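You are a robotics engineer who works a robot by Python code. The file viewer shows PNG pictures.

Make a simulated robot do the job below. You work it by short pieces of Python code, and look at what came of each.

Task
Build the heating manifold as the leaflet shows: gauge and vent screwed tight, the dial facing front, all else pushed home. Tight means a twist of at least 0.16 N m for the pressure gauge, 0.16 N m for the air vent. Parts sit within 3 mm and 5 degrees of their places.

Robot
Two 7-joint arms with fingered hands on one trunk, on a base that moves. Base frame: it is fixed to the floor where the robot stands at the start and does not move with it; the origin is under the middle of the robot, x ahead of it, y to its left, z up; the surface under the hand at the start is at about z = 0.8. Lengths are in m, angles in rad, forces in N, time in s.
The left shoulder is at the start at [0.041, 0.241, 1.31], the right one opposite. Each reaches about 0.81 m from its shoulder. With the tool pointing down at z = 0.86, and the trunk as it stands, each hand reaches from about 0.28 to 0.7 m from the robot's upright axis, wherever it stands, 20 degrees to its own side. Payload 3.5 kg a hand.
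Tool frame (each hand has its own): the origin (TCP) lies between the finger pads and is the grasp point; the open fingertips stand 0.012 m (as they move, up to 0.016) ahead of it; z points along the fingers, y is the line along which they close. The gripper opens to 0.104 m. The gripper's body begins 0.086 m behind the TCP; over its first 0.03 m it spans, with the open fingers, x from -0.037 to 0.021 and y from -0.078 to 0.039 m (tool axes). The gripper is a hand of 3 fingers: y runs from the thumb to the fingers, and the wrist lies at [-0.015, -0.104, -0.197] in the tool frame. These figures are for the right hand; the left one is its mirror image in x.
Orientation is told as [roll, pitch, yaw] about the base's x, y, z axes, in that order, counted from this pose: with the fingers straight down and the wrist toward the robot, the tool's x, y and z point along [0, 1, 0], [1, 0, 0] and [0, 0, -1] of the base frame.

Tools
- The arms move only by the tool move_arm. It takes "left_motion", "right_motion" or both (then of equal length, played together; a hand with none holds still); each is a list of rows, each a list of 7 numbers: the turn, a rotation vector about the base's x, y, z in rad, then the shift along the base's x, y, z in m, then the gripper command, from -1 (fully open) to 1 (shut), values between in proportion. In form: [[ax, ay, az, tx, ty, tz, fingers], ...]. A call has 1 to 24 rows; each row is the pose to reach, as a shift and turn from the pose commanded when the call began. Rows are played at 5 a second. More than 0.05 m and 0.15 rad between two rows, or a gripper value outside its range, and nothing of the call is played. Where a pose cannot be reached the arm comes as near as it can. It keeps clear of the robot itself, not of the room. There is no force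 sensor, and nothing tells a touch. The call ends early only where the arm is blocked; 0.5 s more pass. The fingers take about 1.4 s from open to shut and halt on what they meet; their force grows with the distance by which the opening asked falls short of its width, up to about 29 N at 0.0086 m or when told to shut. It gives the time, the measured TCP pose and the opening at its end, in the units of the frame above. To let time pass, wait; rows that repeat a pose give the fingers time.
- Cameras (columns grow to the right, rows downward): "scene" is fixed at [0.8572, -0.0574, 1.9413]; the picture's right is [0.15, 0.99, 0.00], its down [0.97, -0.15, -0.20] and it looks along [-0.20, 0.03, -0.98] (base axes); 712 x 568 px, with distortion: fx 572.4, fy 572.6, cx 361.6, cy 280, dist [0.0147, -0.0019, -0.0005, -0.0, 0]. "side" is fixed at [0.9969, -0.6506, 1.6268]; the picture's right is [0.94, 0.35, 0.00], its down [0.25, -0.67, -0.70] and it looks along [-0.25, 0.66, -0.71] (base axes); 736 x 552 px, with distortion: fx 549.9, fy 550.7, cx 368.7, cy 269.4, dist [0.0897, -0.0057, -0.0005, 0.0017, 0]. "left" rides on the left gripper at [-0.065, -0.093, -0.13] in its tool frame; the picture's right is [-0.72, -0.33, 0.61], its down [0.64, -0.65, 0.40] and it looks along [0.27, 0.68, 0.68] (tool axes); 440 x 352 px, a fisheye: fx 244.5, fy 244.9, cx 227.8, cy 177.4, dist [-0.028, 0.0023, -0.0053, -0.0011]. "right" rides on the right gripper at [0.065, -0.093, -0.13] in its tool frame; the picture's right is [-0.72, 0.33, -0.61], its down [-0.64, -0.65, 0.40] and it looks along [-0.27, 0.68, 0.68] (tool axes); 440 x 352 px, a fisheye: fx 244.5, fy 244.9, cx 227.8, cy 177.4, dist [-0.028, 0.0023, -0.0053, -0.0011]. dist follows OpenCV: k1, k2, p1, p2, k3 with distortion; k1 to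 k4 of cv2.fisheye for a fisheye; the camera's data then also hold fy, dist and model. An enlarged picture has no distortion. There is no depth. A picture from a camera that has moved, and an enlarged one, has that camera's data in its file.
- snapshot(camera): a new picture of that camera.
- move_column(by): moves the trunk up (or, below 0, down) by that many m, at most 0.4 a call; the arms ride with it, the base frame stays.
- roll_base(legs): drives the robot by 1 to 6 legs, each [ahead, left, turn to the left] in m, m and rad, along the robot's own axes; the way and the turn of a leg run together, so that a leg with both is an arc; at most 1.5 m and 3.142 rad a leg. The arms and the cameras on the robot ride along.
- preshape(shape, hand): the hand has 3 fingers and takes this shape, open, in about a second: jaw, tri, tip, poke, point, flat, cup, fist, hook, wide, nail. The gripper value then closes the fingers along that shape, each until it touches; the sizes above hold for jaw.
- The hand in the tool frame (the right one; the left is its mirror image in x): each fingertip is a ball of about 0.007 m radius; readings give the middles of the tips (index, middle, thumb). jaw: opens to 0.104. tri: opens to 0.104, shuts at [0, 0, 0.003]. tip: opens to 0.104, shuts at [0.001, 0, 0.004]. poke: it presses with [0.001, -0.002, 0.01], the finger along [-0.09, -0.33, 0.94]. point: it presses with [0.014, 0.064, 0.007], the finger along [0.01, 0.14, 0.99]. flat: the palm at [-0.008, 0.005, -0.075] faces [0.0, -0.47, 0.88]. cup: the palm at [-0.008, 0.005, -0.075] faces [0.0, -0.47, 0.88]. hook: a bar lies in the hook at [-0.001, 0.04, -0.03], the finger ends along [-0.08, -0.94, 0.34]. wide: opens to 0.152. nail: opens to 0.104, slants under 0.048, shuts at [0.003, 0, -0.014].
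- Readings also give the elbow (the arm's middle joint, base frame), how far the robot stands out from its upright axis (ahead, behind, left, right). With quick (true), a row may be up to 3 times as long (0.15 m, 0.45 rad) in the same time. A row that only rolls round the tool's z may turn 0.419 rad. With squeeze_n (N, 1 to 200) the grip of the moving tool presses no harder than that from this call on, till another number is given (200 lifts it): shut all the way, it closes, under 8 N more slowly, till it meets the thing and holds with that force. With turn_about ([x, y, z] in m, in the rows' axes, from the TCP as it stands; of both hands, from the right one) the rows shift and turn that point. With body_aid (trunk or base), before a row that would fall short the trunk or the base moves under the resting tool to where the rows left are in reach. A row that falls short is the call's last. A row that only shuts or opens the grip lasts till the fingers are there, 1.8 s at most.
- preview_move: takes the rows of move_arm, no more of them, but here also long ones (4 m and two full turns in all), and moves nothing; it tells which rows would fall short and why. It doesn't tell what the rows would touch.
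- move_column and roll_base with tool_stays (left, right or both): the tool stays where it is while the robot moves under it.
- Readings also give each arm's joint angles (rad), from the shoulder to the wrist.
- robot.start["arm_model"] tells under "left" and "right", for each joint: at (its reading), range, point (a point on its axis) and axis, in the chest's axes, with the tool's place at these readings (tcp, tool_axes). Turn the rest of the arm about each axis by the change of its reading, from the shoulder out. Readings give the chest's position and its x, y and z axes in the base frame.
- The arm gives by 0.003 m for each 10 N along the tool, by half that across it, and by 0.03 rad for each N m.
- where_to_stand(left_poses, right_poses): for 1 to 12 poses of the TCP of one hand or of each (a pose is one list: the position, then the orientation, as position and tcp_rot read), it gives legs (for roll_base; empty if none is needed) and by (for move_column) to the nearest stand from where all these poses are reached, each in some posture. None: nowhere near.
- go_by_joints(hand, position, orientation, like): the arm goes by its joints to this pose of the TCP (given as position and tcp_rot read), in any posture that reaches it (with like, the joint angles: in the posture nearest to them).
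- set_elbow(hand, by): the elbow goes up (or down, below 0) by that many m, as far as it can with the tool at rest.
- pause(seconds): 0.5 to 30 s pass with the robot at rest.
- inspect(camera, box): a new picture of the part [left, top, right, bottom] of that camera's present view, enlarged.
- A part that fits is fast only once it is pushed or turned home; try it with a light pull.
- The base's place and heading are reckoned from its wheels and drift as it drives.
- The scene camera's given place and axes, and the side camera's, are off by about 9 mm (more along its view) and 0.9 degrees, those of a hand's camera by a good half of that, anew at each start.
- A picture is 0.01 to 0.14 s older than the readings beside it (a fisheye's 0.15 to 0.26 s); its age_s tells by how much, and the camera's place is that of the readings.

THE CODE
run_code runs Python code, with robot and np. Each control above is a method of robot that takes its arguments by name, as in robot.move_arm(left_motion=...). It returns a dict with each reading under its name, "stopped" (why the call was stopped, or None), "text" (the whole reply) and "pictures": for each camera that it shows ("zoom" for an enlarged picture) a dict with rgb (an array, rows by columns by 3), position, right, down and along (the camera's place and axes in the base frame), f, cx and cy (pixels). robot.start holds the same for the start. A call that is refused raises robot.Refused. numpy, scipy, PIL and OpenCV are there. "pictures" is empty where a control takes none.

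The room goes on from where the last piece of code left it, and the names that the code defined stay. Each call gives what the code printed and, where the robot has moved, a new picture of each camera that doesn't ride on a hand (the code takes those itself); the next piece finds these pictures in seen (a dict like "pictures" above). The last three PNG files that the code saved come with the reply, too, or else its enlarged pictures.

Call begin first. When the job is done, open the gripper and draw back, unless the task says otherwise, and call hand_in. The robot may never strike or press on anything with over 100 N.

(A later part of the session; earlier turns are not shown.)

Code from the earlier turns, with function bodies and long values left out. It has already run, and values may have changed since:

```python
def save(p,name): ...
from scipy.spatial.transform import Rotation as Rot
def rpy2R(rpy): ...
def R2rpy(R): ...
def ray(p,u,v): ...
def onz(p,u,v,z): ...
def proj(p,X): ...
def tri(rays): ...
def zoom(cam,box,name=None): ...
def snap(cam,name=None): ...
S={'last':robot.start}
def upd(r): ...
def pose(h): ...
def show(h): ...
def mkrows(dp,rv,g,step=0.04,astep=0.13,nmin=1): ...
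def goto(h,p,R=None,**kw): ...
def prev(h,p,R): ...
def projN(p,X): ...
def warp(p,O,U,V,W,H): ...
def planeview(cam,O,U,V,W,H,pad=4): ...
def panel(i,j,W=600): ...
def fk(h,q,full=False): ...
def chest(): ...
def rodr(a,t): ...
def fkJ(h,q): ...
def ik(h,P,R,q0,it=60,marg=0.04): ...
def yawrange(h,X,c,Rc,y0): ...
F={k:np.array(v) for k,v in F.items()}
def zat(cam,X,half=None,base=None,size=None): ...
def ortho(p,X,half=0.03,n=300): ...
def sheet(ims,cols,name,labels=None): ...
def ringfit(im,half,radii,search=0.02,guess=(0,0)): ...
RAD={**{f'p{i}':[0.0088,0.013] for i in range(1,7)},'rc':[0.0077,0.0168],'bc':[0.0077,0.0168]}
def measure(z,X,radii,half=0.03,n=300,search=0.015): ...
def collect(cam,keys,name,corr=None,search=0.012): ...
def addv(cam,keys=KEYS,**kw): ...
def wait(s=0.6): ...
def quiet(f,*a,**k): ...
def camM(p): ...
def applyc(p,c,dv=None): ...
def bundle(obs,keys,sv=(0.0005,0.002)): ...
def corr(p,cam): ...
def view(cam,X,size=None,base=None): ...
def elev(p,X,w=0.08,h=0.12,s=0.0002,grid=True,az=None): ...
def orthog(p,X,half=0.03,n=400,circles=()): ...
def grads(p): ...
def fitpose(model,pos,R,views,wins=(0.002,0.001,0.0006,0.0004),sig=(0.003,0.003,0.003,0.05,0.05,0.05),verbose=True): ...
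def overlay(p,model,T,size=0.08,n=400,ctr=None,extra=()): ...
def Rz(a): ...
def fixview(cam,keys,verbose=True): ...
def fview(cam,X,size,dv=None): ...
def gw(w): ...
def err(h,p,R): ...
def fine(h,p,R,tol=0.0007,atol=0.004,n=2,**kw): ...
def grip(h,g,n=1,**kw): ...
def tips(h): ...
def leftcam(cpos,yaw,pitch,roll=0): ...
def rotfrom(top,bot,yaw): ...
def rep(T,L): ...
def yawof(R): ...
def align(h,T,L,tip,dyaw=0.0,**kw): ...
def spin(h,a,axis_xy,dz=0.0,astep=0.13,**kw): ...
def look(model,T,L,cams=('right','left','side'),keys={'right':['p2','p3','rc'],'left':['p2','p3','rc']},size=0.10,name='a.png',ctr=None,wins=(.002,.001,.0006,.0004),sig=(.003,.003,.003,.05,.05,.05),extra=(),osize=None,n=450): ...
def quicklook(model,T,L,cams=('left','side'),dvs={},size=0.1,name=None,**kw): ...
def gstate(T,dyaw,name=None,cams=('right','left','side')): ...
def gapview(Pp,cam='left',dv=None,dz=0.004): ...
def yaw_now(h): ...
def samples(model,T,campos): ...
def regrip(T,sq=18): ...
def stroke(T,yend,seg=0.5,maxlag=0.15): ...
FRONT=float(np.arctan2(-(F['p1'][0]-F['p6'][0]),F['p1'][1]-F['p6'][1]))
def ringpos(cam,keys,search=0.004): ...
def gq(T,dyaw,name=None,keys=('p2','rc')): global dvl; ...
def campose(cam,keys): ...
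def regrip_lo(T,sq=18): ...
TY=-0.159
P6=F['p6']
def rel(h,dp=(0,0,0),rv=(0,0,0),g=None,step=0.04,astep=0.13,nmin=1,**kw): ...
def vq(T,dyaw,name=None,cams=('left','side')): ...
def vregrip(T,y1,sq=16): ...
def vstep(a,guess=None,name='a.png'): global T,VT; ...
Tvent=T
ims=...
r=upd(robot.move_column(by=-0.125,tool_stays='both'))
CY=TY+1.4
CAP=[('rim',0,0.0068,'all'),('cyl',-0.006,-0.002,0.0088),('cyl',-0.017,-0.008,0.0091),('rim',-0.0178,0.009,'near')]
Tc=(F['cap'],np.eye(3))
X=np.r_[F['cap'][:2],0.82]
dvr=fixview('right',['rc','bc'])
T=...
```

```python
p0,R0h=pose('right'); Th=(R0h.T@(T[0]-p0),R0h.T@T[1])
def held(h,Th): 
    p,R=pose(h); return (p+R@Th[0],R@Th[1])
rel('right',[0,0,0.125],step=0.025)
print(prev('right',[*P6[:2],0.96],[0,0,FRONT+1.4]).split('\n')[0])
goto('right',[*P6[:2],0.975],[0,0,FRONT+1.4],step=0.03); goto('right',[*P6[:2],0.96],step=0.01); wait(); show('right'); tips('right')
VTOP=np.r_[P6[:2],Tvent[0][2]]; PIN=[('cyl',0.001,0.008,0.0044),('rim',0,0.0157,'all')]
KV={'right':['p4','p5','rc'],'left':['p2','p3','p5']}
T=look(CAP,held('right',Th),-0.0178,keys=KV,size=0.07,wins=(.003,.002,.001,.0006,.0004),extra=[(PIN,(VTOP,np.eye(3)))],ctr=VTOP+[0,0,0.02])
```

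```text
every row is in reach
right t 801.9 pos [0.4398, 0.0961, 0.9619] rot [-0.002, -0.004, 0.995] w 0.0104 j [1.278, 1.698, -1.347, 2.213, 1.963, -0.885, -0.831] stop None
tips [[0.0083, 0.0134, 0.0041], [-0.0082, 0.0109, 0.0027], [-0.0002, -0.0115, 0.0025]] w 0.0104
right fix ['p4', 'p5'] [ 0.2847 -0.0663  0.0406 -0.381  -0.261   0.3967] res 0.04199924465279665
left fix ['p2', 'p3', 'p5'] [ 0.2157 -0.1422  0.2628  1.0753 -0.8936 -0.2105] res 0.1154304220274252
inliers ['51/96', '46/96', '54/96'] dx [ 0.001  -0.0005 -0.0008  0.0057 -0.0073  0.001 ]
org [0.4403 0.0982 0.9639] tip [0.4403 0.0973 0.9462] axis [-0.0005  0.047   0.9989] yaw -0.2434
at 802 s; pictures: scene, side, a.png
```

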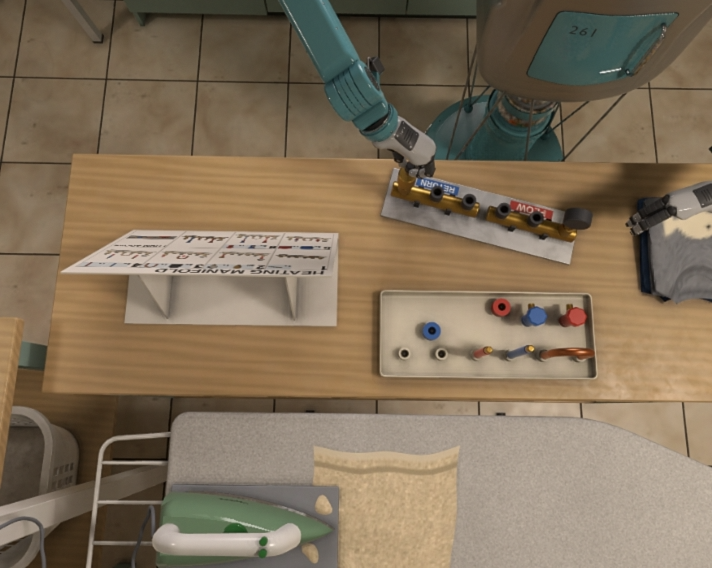

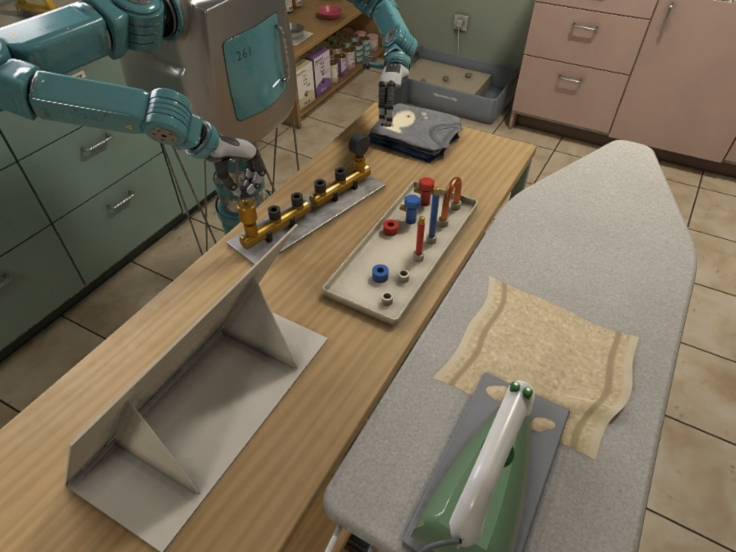

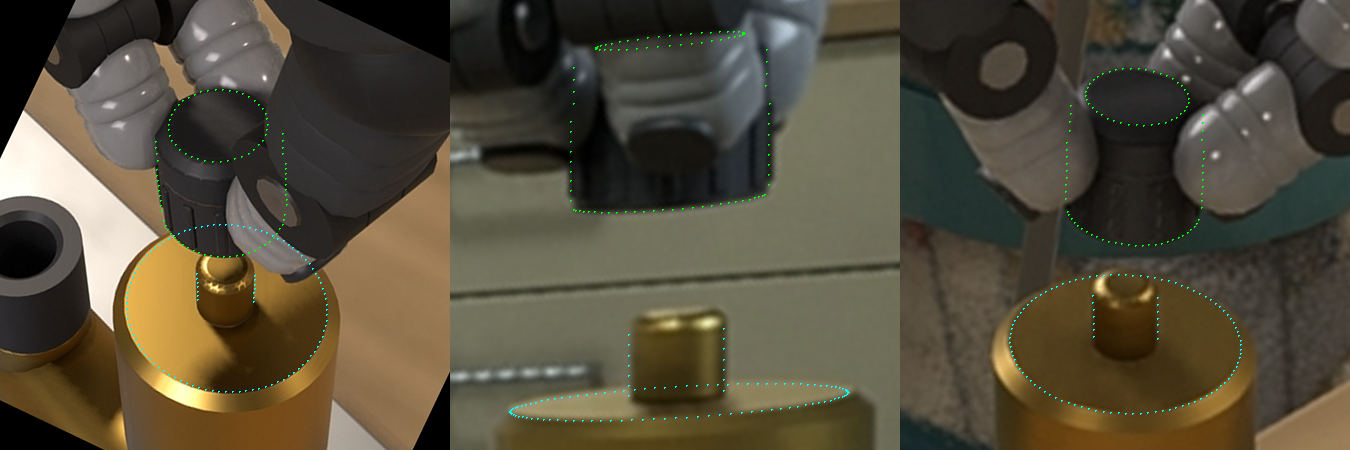

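```python
VTOP=np.array([0.4393,0.0967,0.9232]); LC=-0.0178
T=align('right',T,LC,VTOP+[0,0,0.0135],0,step=0.004); wait()
T=look(CAP,T,LC,keys=KV,size=0.07,extra=[(PIN,(VTOP,np.eye(3)))],ctr=VTOP+[0,0,0.015])
T=align('right',T,LC,VTOP+[0,0,0.0115],0,step=0.004); wait(0.5)
rel('right',[0,0,-0.005],step=0.0015); wait(); show('right'); tips('right')
T=look(CAP,(T[0]+[0,0,-0.005],T[1]),LC,keys=KV,size=0.07,extra=[(PIN,(VTOP,np.eye(3)))],ctr=VTOP+[0,0,0.012],name='b.png',wins=(.003,.002,.001,.0006,.0004))
```

```text
right fix ['p4', 'p5'] [ 0.3761  0.6603  0.2296  0.8568 -0.5955 -0.7346] res 0.0582632111536252
left fix ['p2', 'p3'] [ 0.0951  0.0997 -0.0932 -0.3708  0.2161  0.4748] res 0.026262714915862333
inliers ['55/96', '45/96', '14/96'] dx [-0.0001  0.      0.0003 -0.0524  0.0216 -0.0001]
org [0.4392 0.0967 0.9548] tip [0.4388 0.0958 0.9371] axis [0.0216 0.0523 0.9984] yaw -0.244
right t 806.1 pos [0.4409, 0.0955, 0.9448] rot [0.034, -0.093, 0.993] w 0.0113 j [1.246, 1.705, -1.419, 2.147, 2.122, -0.81, -1.028] stop None
tips [[0.0083, 0.0134, 0.0041], [-0.0082, 0.0109, 0.0027], [-0.0008, -0.0121, 0.0021]] w 0.0113
right fix ['p4', 'p5'] [ 0.0408 -0.0792 -0.2499 -0.6885  0.3304  0.2958] res 0.03216573634569437
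left fix ['p2', 'p3', 'p5'] [ 0.1254 -0.2159  0.2327  1.079  -0.8282  0.0341] res 0.10872285662210583
inliers ['48/96', '26/96', '45/96'] dx [ 0.0006 -0.0003  0.0004  0.019   0.0013  0.0003]
org [0.4399 0.0964 0.9479] tip [0.4399 0.0967 0.9301] axis [ 0.0014 -0.019   0.9998] yaw -0.2434
at 806 s; pictures: scene, side, a.png, b.png
```

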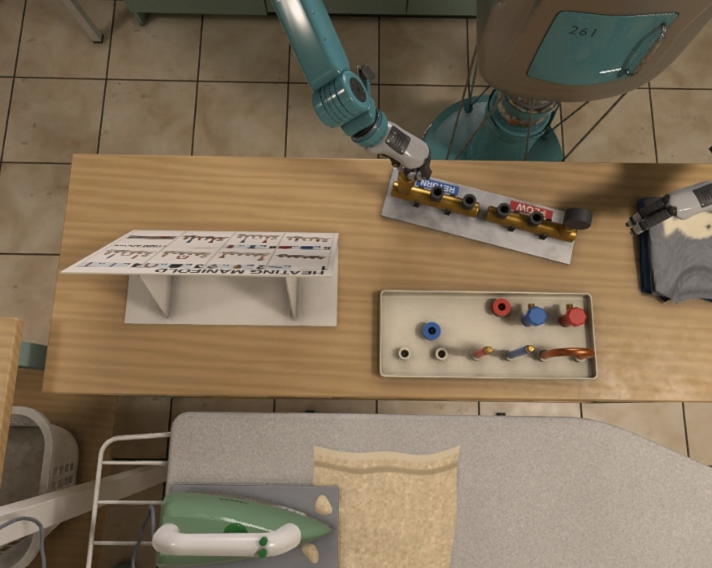

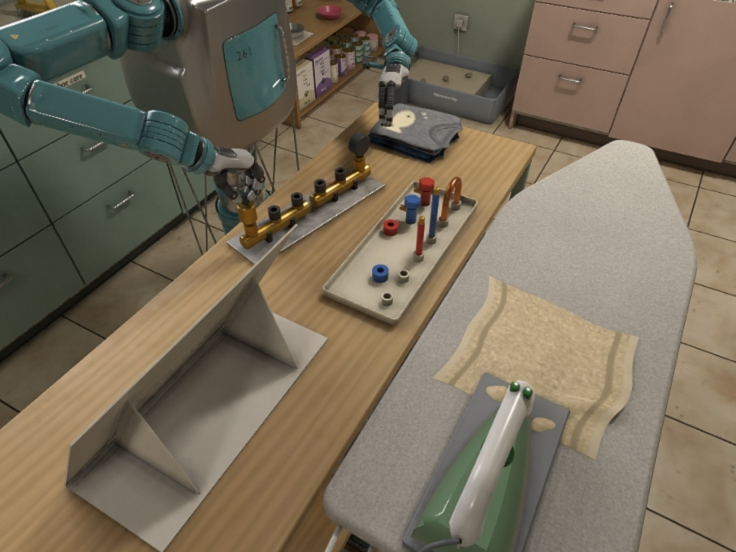

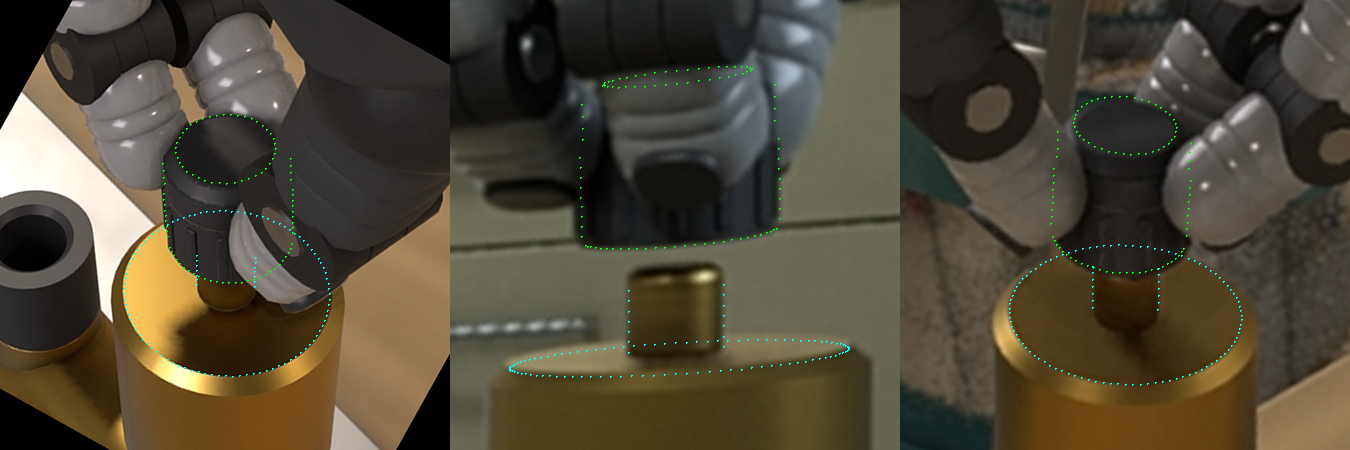

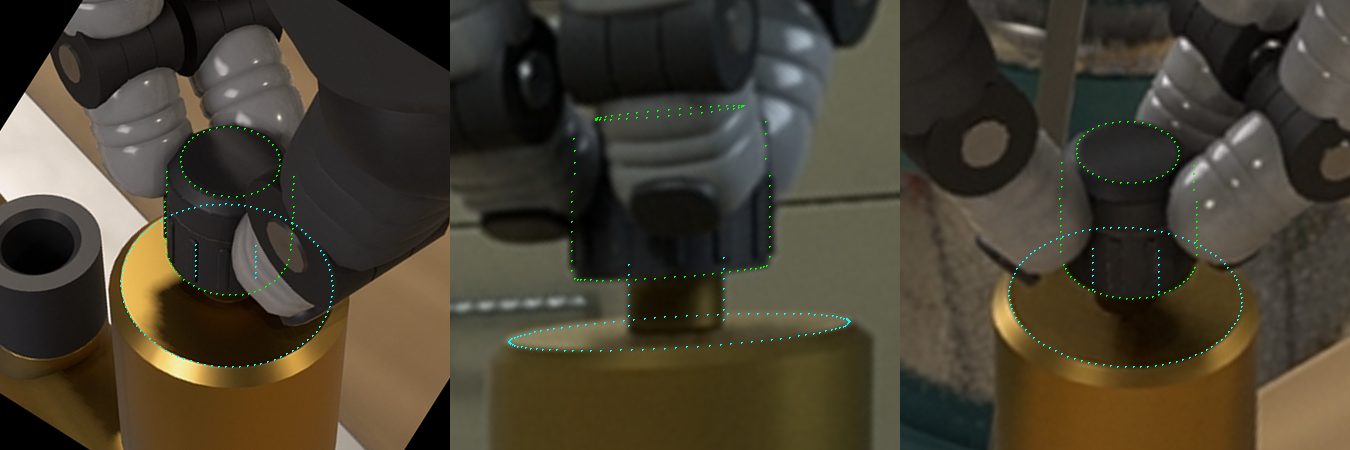

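```python
def sideview(Xc,w=0.05,h=0.04,keys=('p2','p3'),cams=('left','side'),s=0.00015):
    out=[]
    for c in cams:
        dv=quiet(fixview,c,list(keys)) if c=='left' else None
        out.append(elev(fview(c,Xc,max(w,h)*1.2,dv),Xc,w=w,h=h,s=s))
    return out
ims=[]
for i in range(4):
    rel('right',[0,0,-0.0025],step=0.00125); wait(0.5); show('right'); tips('right')
    ims+=sideview(VTOP+[0,0,0.01],cams=('left',))
sheet(ims,4,'a.png')
```

```text
right t 807.3 pos [0.4395, 0.0947, 0.9418] rot [0.034, -0.091, 0.993] w 0.0113 j [1.241, 1.703, -1.424, 2.143, 2.121, -0.803, -1.033] stop None
tips [[0.0083, 0.0134, 0.0041], [-0.0082, 0.0109, 0.0027], [-0.0008, -0.0121, 0.0021]] w 0.0113
right t 808.5 pos [0.4394, 0.0947, 0.9395] rot [0.034, -0.091, 0.993] w 0.0093 j [1.237, 1.7, -1.429, 2.142, 2.121, -0.798, -1.038] stop None
tips [[0.0086, 0.0136, 0.0039], [-0.0082, 0.0109, 0.0027], [0.0001, -0.0124, 0.0032]] w 0.0093
right t 809.7 pos [0.4398, 0.0945, 0.9383] rot [0.032, -0.092, 0.993] w 0.0093 j [1.234, 1.698, -1.431, 2.14, 2.119, -0.792, -1.042] stop None
tips [[0.0086, 0.0136, 0.0039], [-0.0082, 0.0109, 0.0027], [0.0001, -0.0124, 0.0032]] w 0.0093
right t 810.9 pos [0.44, 0.0952, 0.9375] rot [0.029, -0.094, 0.994] w 0.0094 j [1.232, 1.696, -1.433, 2.138, 2.119, -0.789, -1.045] stop None
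tips [[0.0086, 0.0136, 0.0039], [-0.0082, 0.0109, 0.0027], [0.0001, -0.0124, 0.0032]] w 0.0094
at 811 s; pictures: scene, side, a.png
```

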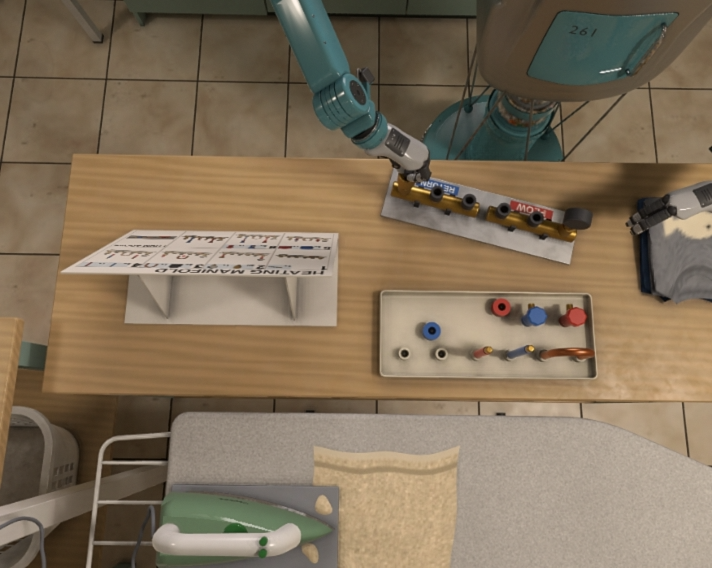

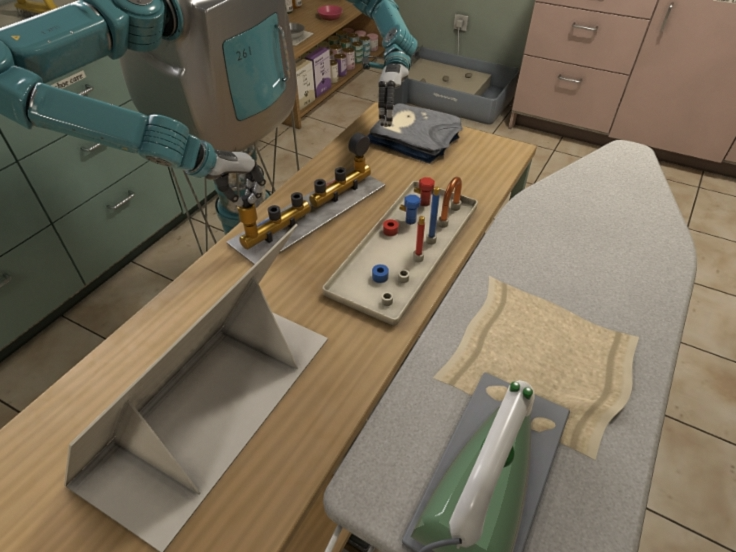

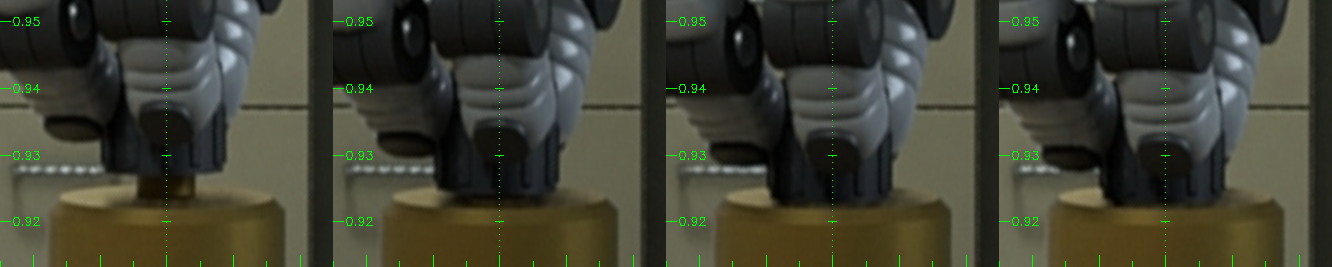

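```python
ims=[]
grip('right',1.0,1,squeeze_n=15)
rel('right',[0,0,-0.002],step=0.001); wait(0.5); show('right'); ims+=sideview(VTOP+[0,0,0.01],cams=('left',))
rel('right',[0,0,0.004],step=0.002); grip('right',1.0,2,squeeze_n=2); wait(0.5); show('right'); ims+=sideview(VTOP+[0,0,0.01],cams=('left',))
for i in range(2):
    rel('right',[0,0,0.002],step=0.001); wait(0.5); show('right'); tips('right'); ims+=sideview(VTOP+[0,0,0.01],cams=('left',))
sheet(ims,4,'a.png')
```

```text
right t 812.5 pos [0.4401, 0.0939, 0.9367] rot [0.029, -0.094, 0.994] w 0.0096 j [1.23, 1.696, -1.433, 2.138, 2.121, -0.785, -1.049] stop None
right t 814.4 pos [0.4391, 0.0947, 0.9359] rot [0.033, -0.095, 0.995] w 0.0101 j [1.23, 1.698, -1.429, 2.14, 2.119, -0.791, -1.044] stop None
right t 815.4 pos [0.44, 0.0946, 0.9383] rot [0.033, -0.093, 0.992] w 0.01 j [1.232, 1.7, -1.428, 2.142, 2.119, -0.792, -1.042] stop None
tips [[0.009, 0.0131, 0.0048], [-0.0092, 0.0106, 0.0038], [0.0002, -0.0127, 0.0032]] w 0.01
right t 816.6 pos [0.4388, 0.0939, 0.9383] rot [0.031, -0.093, 0.993] w 0.0097 j [1.232, 1.702, -1.424, 2.143, 2.121, -0.798, -1.038] stop None
tips [[0.0093, 0.0138, 0.005], [-0.0087, 0.0121, 0.0039], [0.0002, -0.0127, 0.0032]] w 0.0097
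at 817 s; pictures: scene, side, a.png
```

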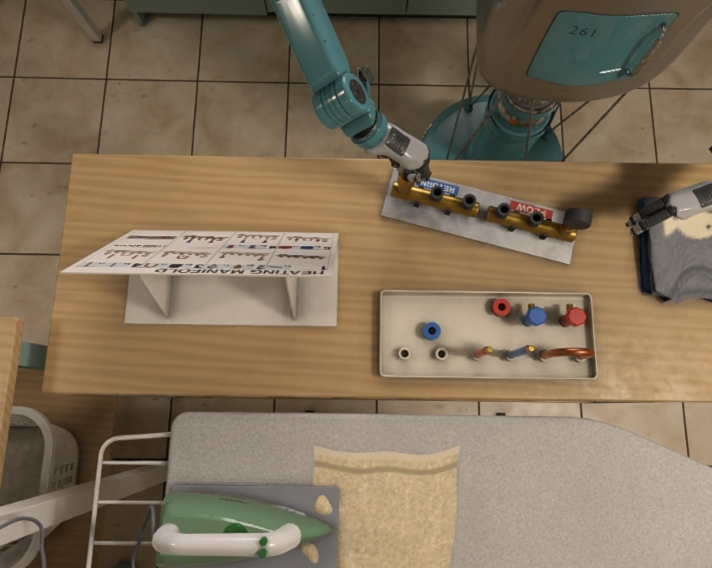

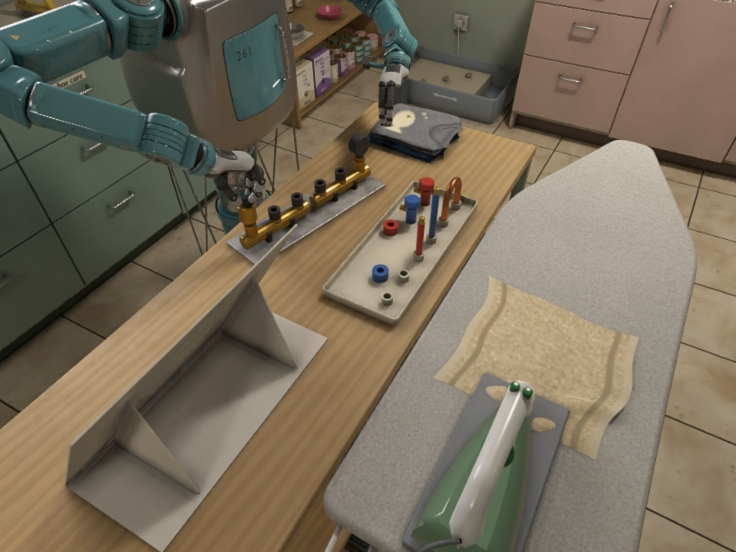

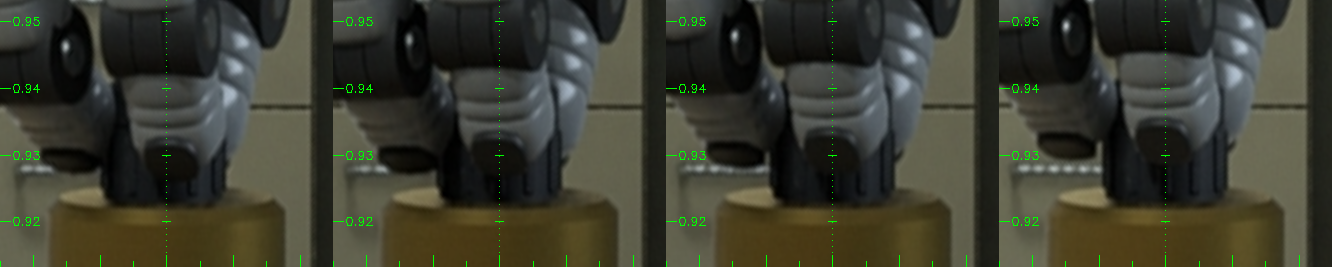

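```python
ims=[]
for i in range(2):
    rel('right',[0,0,0.0015],step=0.001); wait(0.5); show('right'); tips('right'); ims+=sideview(VTOP+[0,0,0.01],cams=('left',))
grip('right',gw(0.035),squeeze_n=15); rel('right',[0,0,0.045],step=0.01); wait()
ims+=sideview(VTOP+[0,0,0.01])
sheet(ims,4,'a.png')
Tcap=look(CAP,(VTOP+[0,0,0.018],np.eye(3)),LC,keys=KV,size=0.06,name='b.png')
```

```text
right t 817.8 pos [0.4391, 0.0951, 0.9411] rot [0.031, -0.093, 0.993] w 0.0096 j [1.234, 1.702, -1.421, 2.145, 2.119, -0.798, -1.031] stop None
tips [[0.0075, 0.0132, 0.0054], [-0.0087, 0.0121, 0.0039], [0.0006, -0.0144, 0.0035]] w 0.0096
right t 818.9 pos [0.4396, 0.0944, 0.9418] rot [0.031, -0.093, 0.993] w 0.0096 j [1.236, 1.703, -1.417, 2.145, 2.121, -0.803, -1.031] stop None
tips [[0.0075, 0.0132, 0.0054], [-0.0087, 0.0121, 0.0039], [0.0006, -0.0144, 0.0035]] w 0.0096
right fix ['p4', 'p5'] [ 0.2253  0.7007 -0.1749  0.4779 -0.0159 -1.0439] res 0.08942804256457919
left fix ['p2', 'p3'] [ 0.0773  0.131  -0.0984 -0.4417  0.2715  0.4213] res 0.028687866712036856
inliers ['63/96', '35/96', '65/96'] dx [ 0.0002  0.0002 -0.     -0.0117  0.0106 -0.0001]
org [0.4395 0.0969 0.9412] tip [0.4393 0.0967 0.9234] axis [0.0106 0.0117 0.9999] yaw -0.0001
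at 822 s; pictures: scene, side, a.png, b.png
```

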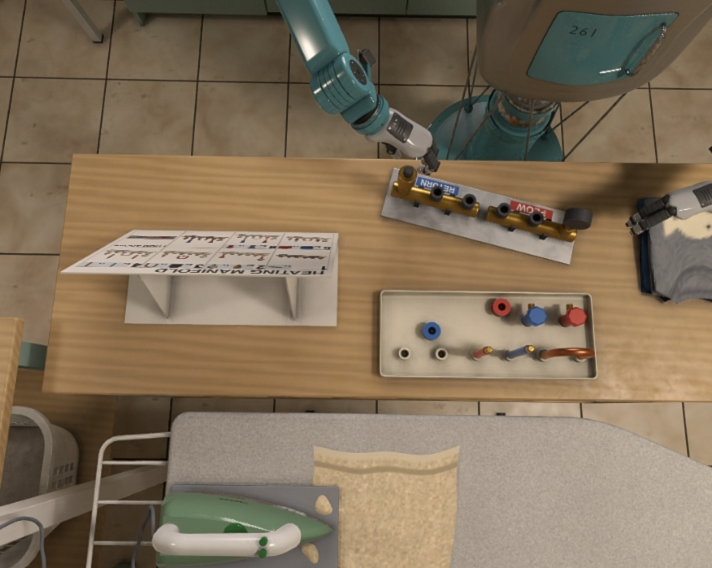

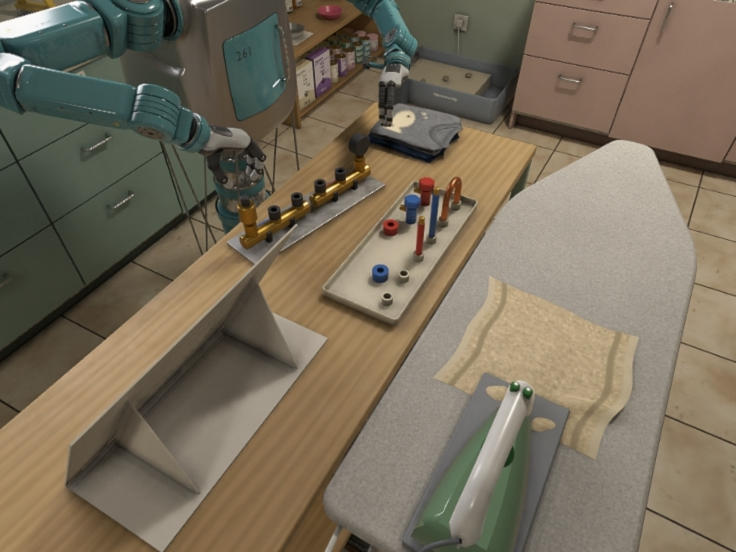

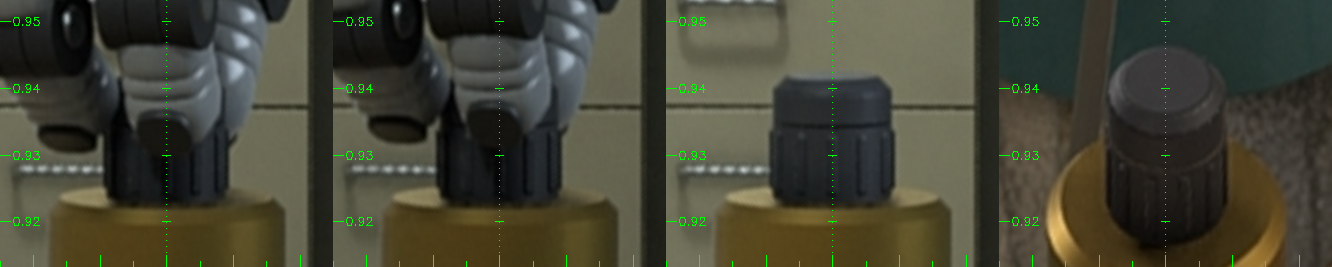

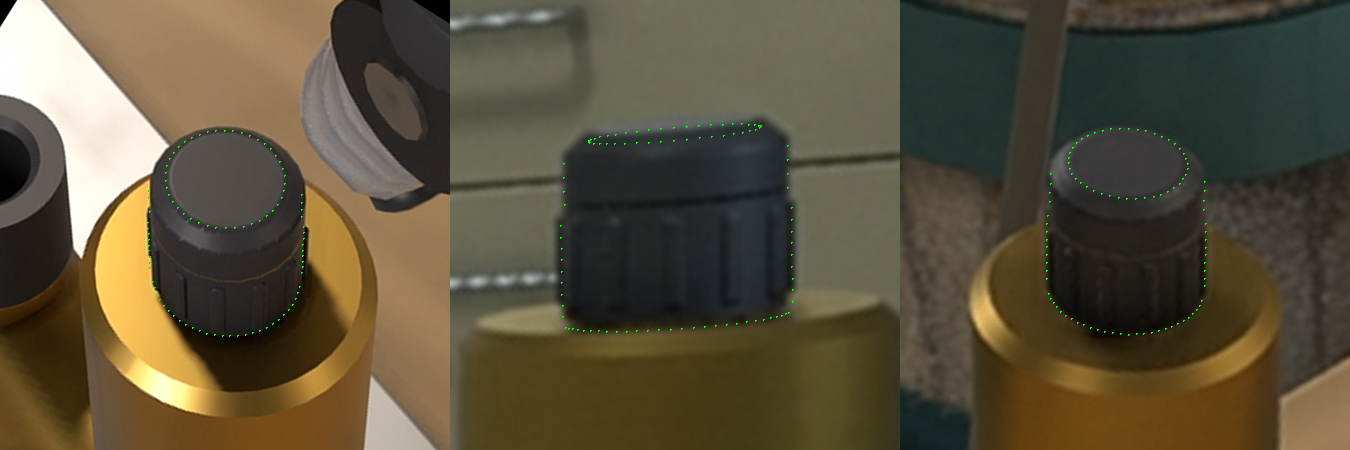

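```python
goto('right',[0.56,0.18,1.0],[0,0,0.3]); 
r=upd(robot.set_elbow(hand='right',by=-0.08)); print(r['right_elbow'])
goto('right',[0.72,0.30,0.99],[0,0,TY]); wait(); show('right'); print(S['last']['right_elbow'])
def umodel(zlo=-0.055,arc=True,tips=None):
    m=[('cyl',zlo,-0.004,0.007,(0,0.035)),('cyl',zlo,-0.004,0.007,(0,-0.035))]
    if arc:
        for a in np.arange(0.1,np.pi-0.2,0.2):
            if abs(a+0.075-np.pi/2)<0.45 and arc=='sides': continue
            m.append(('gcyl',(0,0.035*np.cos(a),0.035*np.sin(a)),(0,0.035*np.cos(a+0.15),0.035*np.sin(a+0.15)),0.007))
    if tips is not None: m+=[('rim',tips,0.006,'near',(0,0.035)),('rim',tips,0.006,'near',(0,-0.035))]
    return m
UM=umodel(-0.035)
TU=look(UM,(np.array([0.8135,0.352,0.864]),Rz(TY)),0,cams=('right','side','scene'),keys={'right':['rc','p2']},size=0.13,wins=(.004,.003,.002,.001,.0006),sig=(.003,.003,.003,.02,.02,.03))
```

```text
[0.2717, -0.0398, 1.0924]
right t 827.4 pos [0.7213, 0.2995, 0.9915] rot [-0.002, -0.006, -0.157] w 0.0353 j [1.189, 0.3, -0.918, 1.642, 0.504, -1.662, 0.897] stop None
[0.4355, 0.116, 1.0757]
right fix ['rc'] [ 0.0457  0.2627 -0.1017  0.5312 -0.0383  0.1396] res 0.0043844283191557505
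inliers ['146/274', '152/274', '138/274'] dx [-0.0012 -0.0011  0.0019  0.0085 -0.0068  0.0033]
org [0.8123 0.3509 0.8659] tip [0.8123 0.3509 0.8659] axis [-0.0068 -0.0085  0.9999] yaw -0.1557
at 827 s; pictures: scene, side, a.png
```

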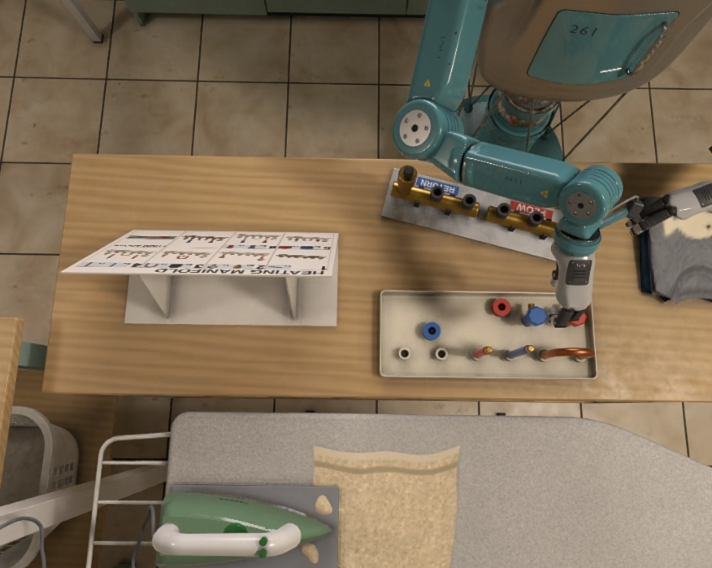

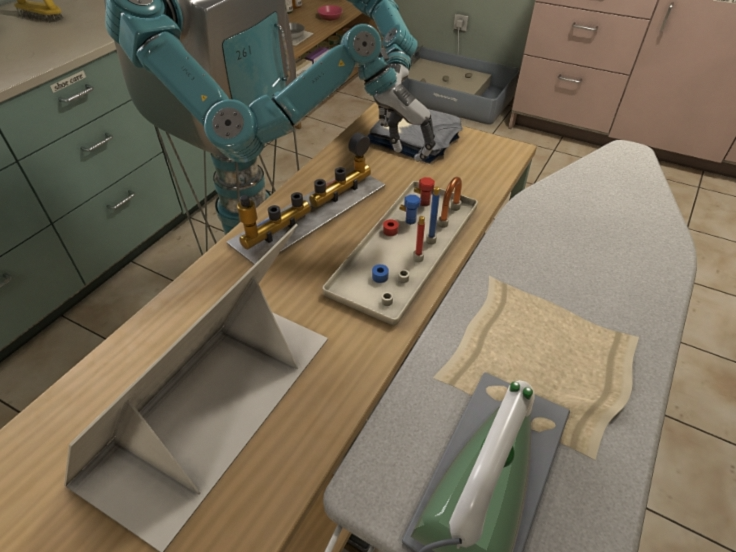

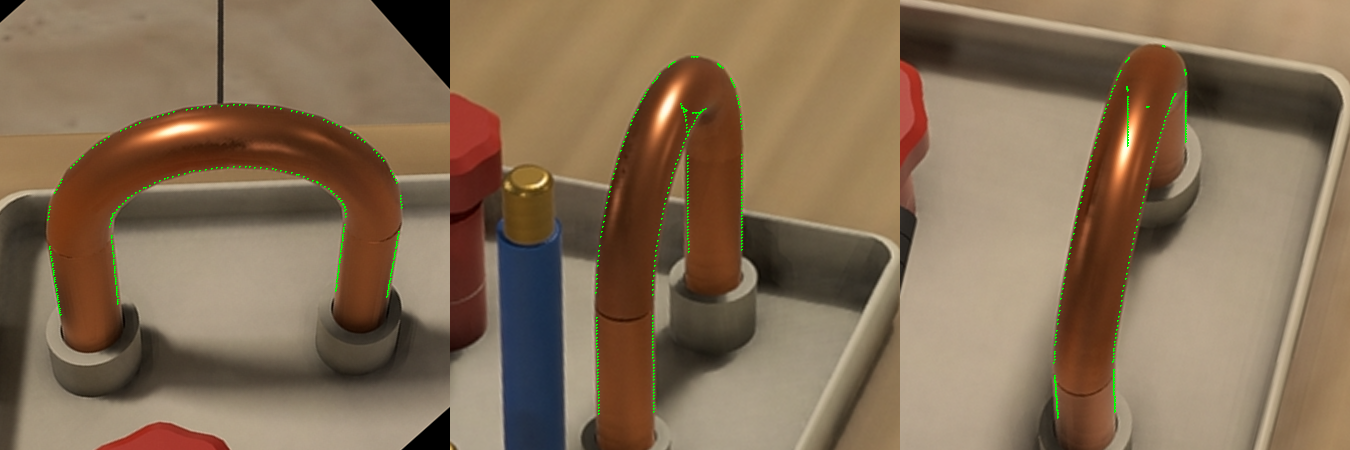

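```python
UA=np.array([0.8121,0.3507,0.9005])
print(prev('right',UA+[0,0,0.003],[0,0,TY]).split('\n')[0])
goto('right',[*UA[:2],0.97],[0,0,TY],g=gw(0.04))
fine('right',[*UA[:2],0.925],[0,0,TY],tol=0.0015,atol=0.008,n=1,step=0.02)
def truepos(h,keys):
    dv=fixview(h,keys); p,R=pose(h); b=corr(snap(h),h)
    return p+dv[:3]+np.cross(dv[3:],p-b['position']),Rot.from_rotvec(dv[3:]).as_matrix()@R
RAD['s1']=RAD['s2']=[0.0078,0.0115]
goto('right',UA+[0,0,0.003],step=0.01); wait(); show('right')
X=UA+[0,0,-0.02]
sheet([overlay(v,UM,TU,size=0.11,n=450,ctr=X) for v in [fview('right',X,0.12),fview('side',X,0.12),fview('left',X,0.12)] if v is not None],3,'a.png')
grip('right',gw(0.02)); tips('right'); grip('right',1.0,2,squeeze_n=5); tips('right'); grip('right',1.0,2,squeeze_n=14); tips('right')
rel('right',[0,0,0.035],step=0.007); wait(); show('right'); tips('right')
UM2=umodel(-0.055,'sides',-0.0605)
T=look(UM2,(TU[0]+[0,0,0.035],TU[1]),-0.0605,cams=('right','side','scene'),keys={'right':['rc']},size=0.13,wins=(.004,.003,.002,.001,.0006),name='b.png',ctr=TU[0]+[0,0,0.02])
```

```text
every row is in reach
right t 830.9 pos [0.811, 0.3509, 0.925] rot [0.006, -0.006, -0.157] w 0.04 j [1.262, -0.021, -0.972, 0.946, 0.403, -1.271, 0.799] stop None
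right t 832.5 pos [0.8137, 0.3516, 0.9029] rot [0.006, -0.006, -0.157] w 0.04 j [1.236, -0.033, -0.981, 0.902, 0.384, -1.216, 0.801] stop None
tips [[0.0083, 0.0171, 0.004], [-0.0099, 0.0161, 0.0041], [0.0003, -0.0164, 0.0013]] w 0.0182
tips [[0.0095, 0.0119, 0.0048], [-0.0083, 0.0117, 0.0049], [0.0, -0.0141, 0.0024]] w 0.008
tips [[0.0087, 0.0107, 0.0041], [-0.0076, 0.0109, 0.004], [0.0003, -0.013, 0.0035]] w 0.0083
right t 837.5 pos [0.813, 0.3513, 0.9375] rot [0.006, -0.006, -0.157] w 0.0078 j [1.292, -0.016, -0.988, 0.951, 0.435, -1.288, 0.803] stop None
tips [[0.0087, 0.0107, 0.0041], [-0.0076, 0.0109, 0.004], [0.0003, -0.013, 0.0035]] w 0.0078
right fix [] [0. 0. 0. 0. 0. 0.] res None
inliers ['153/340', '147/340', '107/340'] dx [-0.0008  0.0013 -0.0004 -0.015   0.0107  0.0107]
org [0.8114 0.3522 0.9005] tip [0.8112 0.3518 0.84  ] axis [0.0039 0.0065 1.    ] yaw -0.145
at 837 s; pictures: scene, side, a.png, b.png
```

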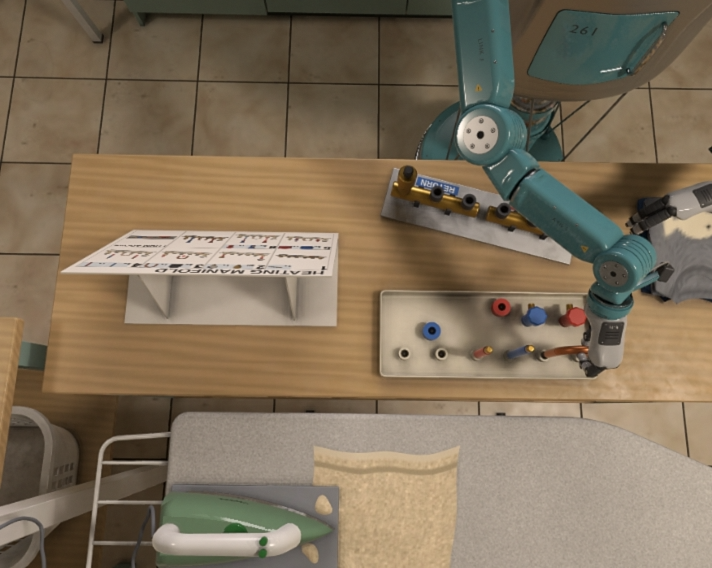

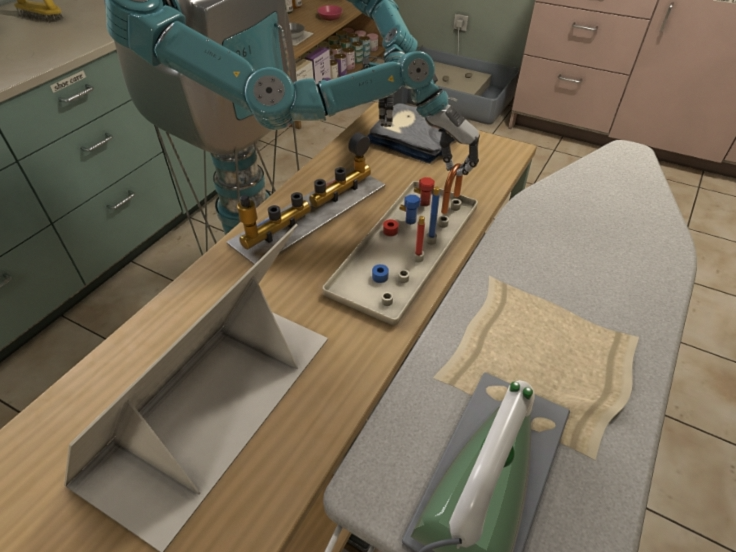

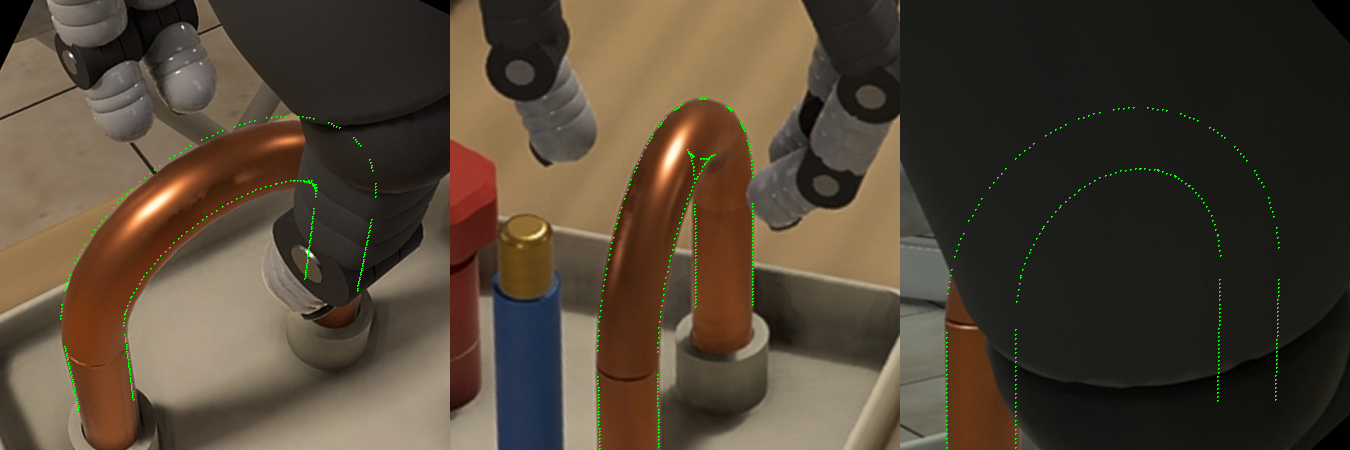

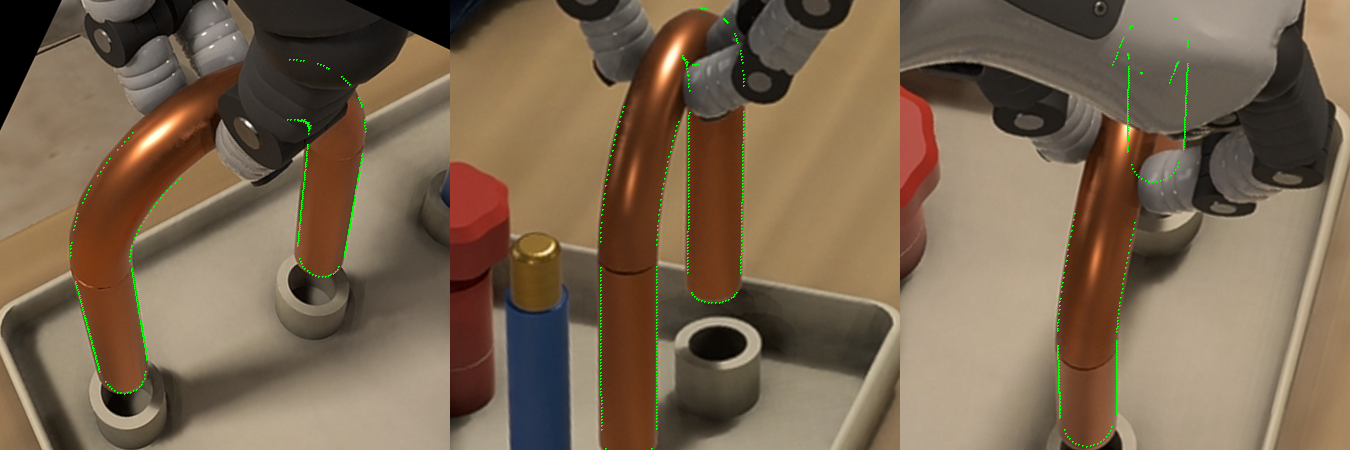

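```python
p0,R0h=pose('right'); Th=(R0h.T@(T[0]-p0),R0h.T@T[1]); LU=-0.0605
def umodel(zlo=-0.055,arc=True,tips=None,r=0.0073):
    m=[('cyl',zlo,-0.004,r,(0,0.035)),('cyl',zlo,-0.004,r,(0,-0.035))]
    if arc:
        for a in np.arange(0.1,np.pi-0.2,0.2):
            if abs(a+0.075-np.pi/2)<0.45 and arc=='sides': continue
            m.append(('gcyl',(0,0.035*np.cos(a),0.035*np.sin(a)),(0,0.035*np.cos(a+0.15),0.035*np.sin(a+0.15)),r))
    if tips is not None: m+=[('rim',tips,0.006,'near',(0,0.035)),('rim',tips,0.006,'near',(0,-0.035))]
    return m
UM2=umodel(-0.055,'sides',LU)
rel('right',[0,0,0.06],step=0.02)
goto('right',[0.65,0.28,0.995],[0,0,-0.25],step=0.025)
r=upd(robot.move_column(by=0.135,tool_stays='both')); print(r['stopped'],r['chest position'],r['right_elbow'],r['left_elbow']); show('right'); show('left')
PU=(F['p3']+F['p4'])/2
print(prev('right',[*PU[:2],0.985],[0,0,FRONT]).split('\n')[0])
goto('right',[*PU[:2],0.995],[0,0,FRONT-0.012],step=0.025); goto('right',[*PU[:2],0.982],step=0.01); wait(); show('right'); tips('right')
KU={'right':['p2','p3','p4'],'left':['p2','p3','p4']}
PORT2=[('rim',0,0.0133,'all',(0,0.035)),('rim',0,0.0133,'all',(0,-0.035))]
T=look(UM2,held('right',Th),LU,keys=KU,size=0.14,wins=(.004,.003,.002,.001,.0006),ctr=PU+[0,0,0.04],extra=[(PORT2,(PU,Rz(FRONT)))]); print(PU)
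```

```text
None [0.1725, 0.4698, 1.3417] [0.3537, 0.0953, 1.1543] [0.3535, 0.8542, 1.1082]
right t 843.2 pos [0.6507, 0.2792, 0.9946] rot [-0.002, 0.006, -0.245] w 0.0078 j [0.848, 0.433, -1.042, 1.721, 0.332, -1.48, 1.082] stop None
left t 843.2 pos [0.5985, 0.4996, 0.9222] rot [0.002, -0.6, -1.33] w 0.0047 j [0.372, 0.668, -0.789, 1.525, 2.04, -0.585, -1.492] stop None
every row is in reach
right t 846.3 pos [0.5056, 0.2487, 0.9812] rot [0.003, -0.007, -0.418] w 0.008 j [0.562, 0.681, -1.068, 2.26, 0.14, -1.74, 1.389] stop None
tips [[0.0087, 0.0107, 0.0041], [-0.0076, 0.0109, 0.004], [0.0003, -0.013, 0.0035]] w 0.008
right fix ['p2', 'p3', 'p4'] [ 0.5166  0.1278 -0.6313  1.1139 -0.7367 -1.0636] res 0.04927062155308066
left fix ['p2', 'p3', 'p4'] [ 0.6819 -0.2806  0.9222 -0.4786 -1.2055  0.5542] res 0.0632919581056958
inliers ['248/340', '270/340', '279/340'] dx [-0.0005 -0.0012 -0.0009  0.0168  0.0171 -0.0082]
org [0.5039 0.2487 0.9433] tip [0.5025 0.2492 0.8828] axis [ 0.0229 -0.0085  0.9997] yaw -0.4141
[0.5044 0.2483 0.8732]
at 846 s; pictures: scene, side, a.png
```

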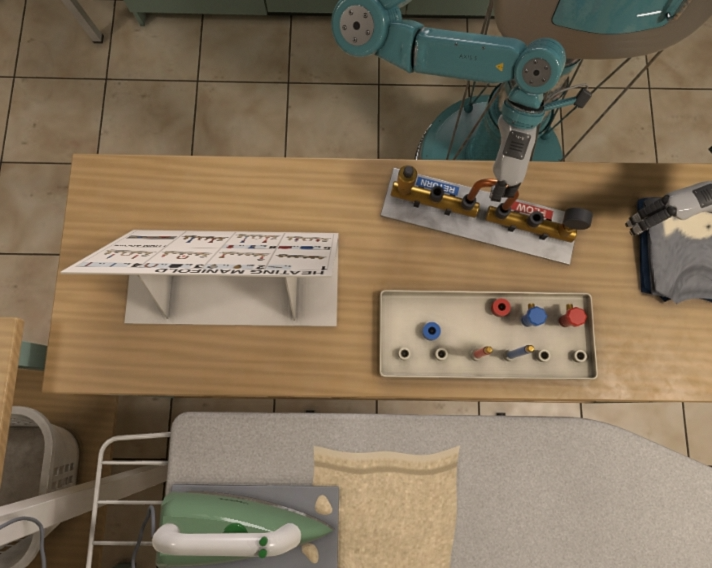

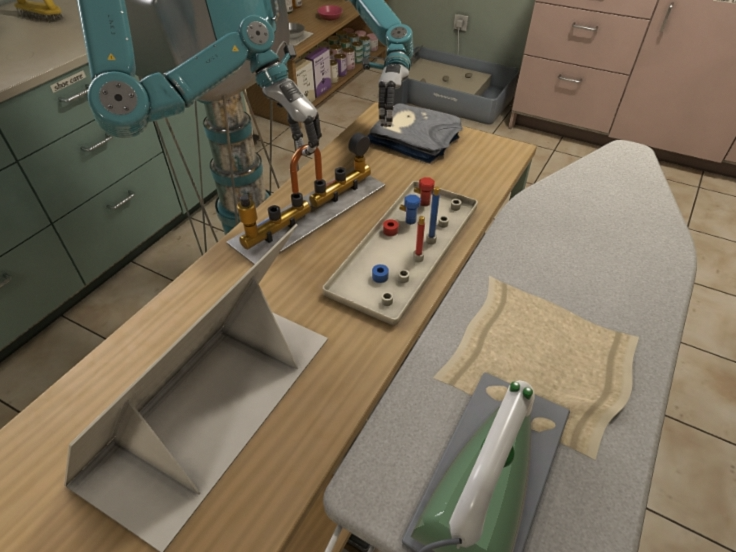

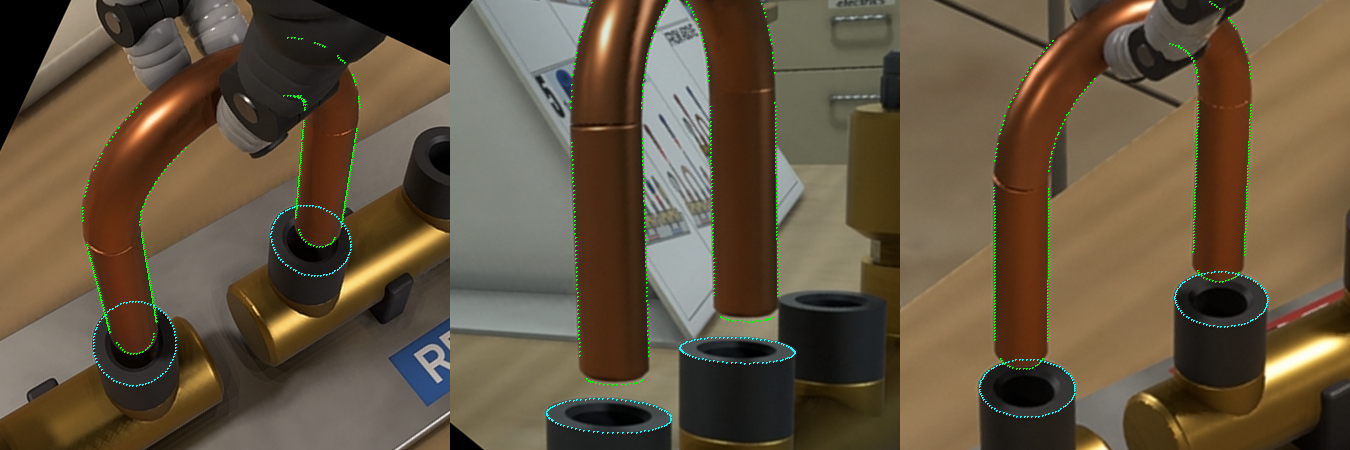

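```python
LU=-0.060; UM2=umodel(-0.055,'sides',LU,r=0.0072)
EXU=[(PORT2,(PU,Rz(FRONT)))]
T=align('right',T,LU,PU+[0,0,0.004],FRONT-yawof(T[1]),step=0.004); wait()
T=look(UM2,T,LU,keys=KU,size=0.14,ctr=PU+[0,0,0.04],extra=EXU)
T=align('right',T,LU,PU+[0,0,0.001],FRONT-yawof(T[1]),step=0.004); wait(0.5)
rel('right',[0,0,-0.007],step=0.0015); wait(); show('right'); tips('right')
UM3=umodel(-0.035,'sides',None,r=0.0072)
KU={'right':['p2','p5'],'left':['p2','p5']}
T=look(UM3,(T[0]+[0,0,-0.007],T[1]),LU,keys=KU,size=0.14,ctr=PU+[0,0,0.04],extra=EXU,name='b.png',wins=(.004,.003,.002,.001,.0006))
```

```text
right fix ['p2', 'p3', 'p4'] [ 0.6933  0.2815  0.1231  0.8312 -1.213   0.0419] res 0.047331989722300925
left fix ['p2', 'p3', 'p4'] [ 0.6258 -0.2972  0.8185 -0.499  -1.0648  0.7667] res 0.04903287811294402
inliers ['233/340', '260/340', '279/340'] dx [-0.0002  0.0001 -0.0002 -0.0022  0.0046 -0.0054]
org [0.5042 0.2484 0.937 ] tip [0.5039 0.2483 0.877 ] axis [0.0046 0.0022 1.    ] yaw -0.4094
right t 850.6 pos [0.5043, 0.2472, 0.9661] rot [0.0, -0.028, -0.411] w 0.0074 j [0.531, 0.688, -1.096, 2.236, 0.077, -1.689, 1.401] stop None
tips [[0.0087, 0.0107, 0.0041], [-0.0076, 0.0109, 0.004], [0.0003, -0.013, 0.0035]] w 0.0074
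right fix ['p2', 'p5'] [-0.0077 -0.4093  0.1323 -0.5308 -0.0758 -0.5305] res 0.006412738296754685
left fix ['p2'] [ 0.6505 -0.1608  0.6875 -1.2512 -0.5935  1.0452] res 0.01580791528839583
inliers ['161/224', '194/224', '172/224'] dx [-0.0003 -0.0002 -0.      0.0119 -0.0007  0.0008]
org [0.5041 0.2481 0.9272] tip [0.5041 0.2488 0.8672] axis [-0.0007 -0.0119  0.9999] yaw -0.4031
at 851 s; pictures: scene, side, a.png, b.png
```

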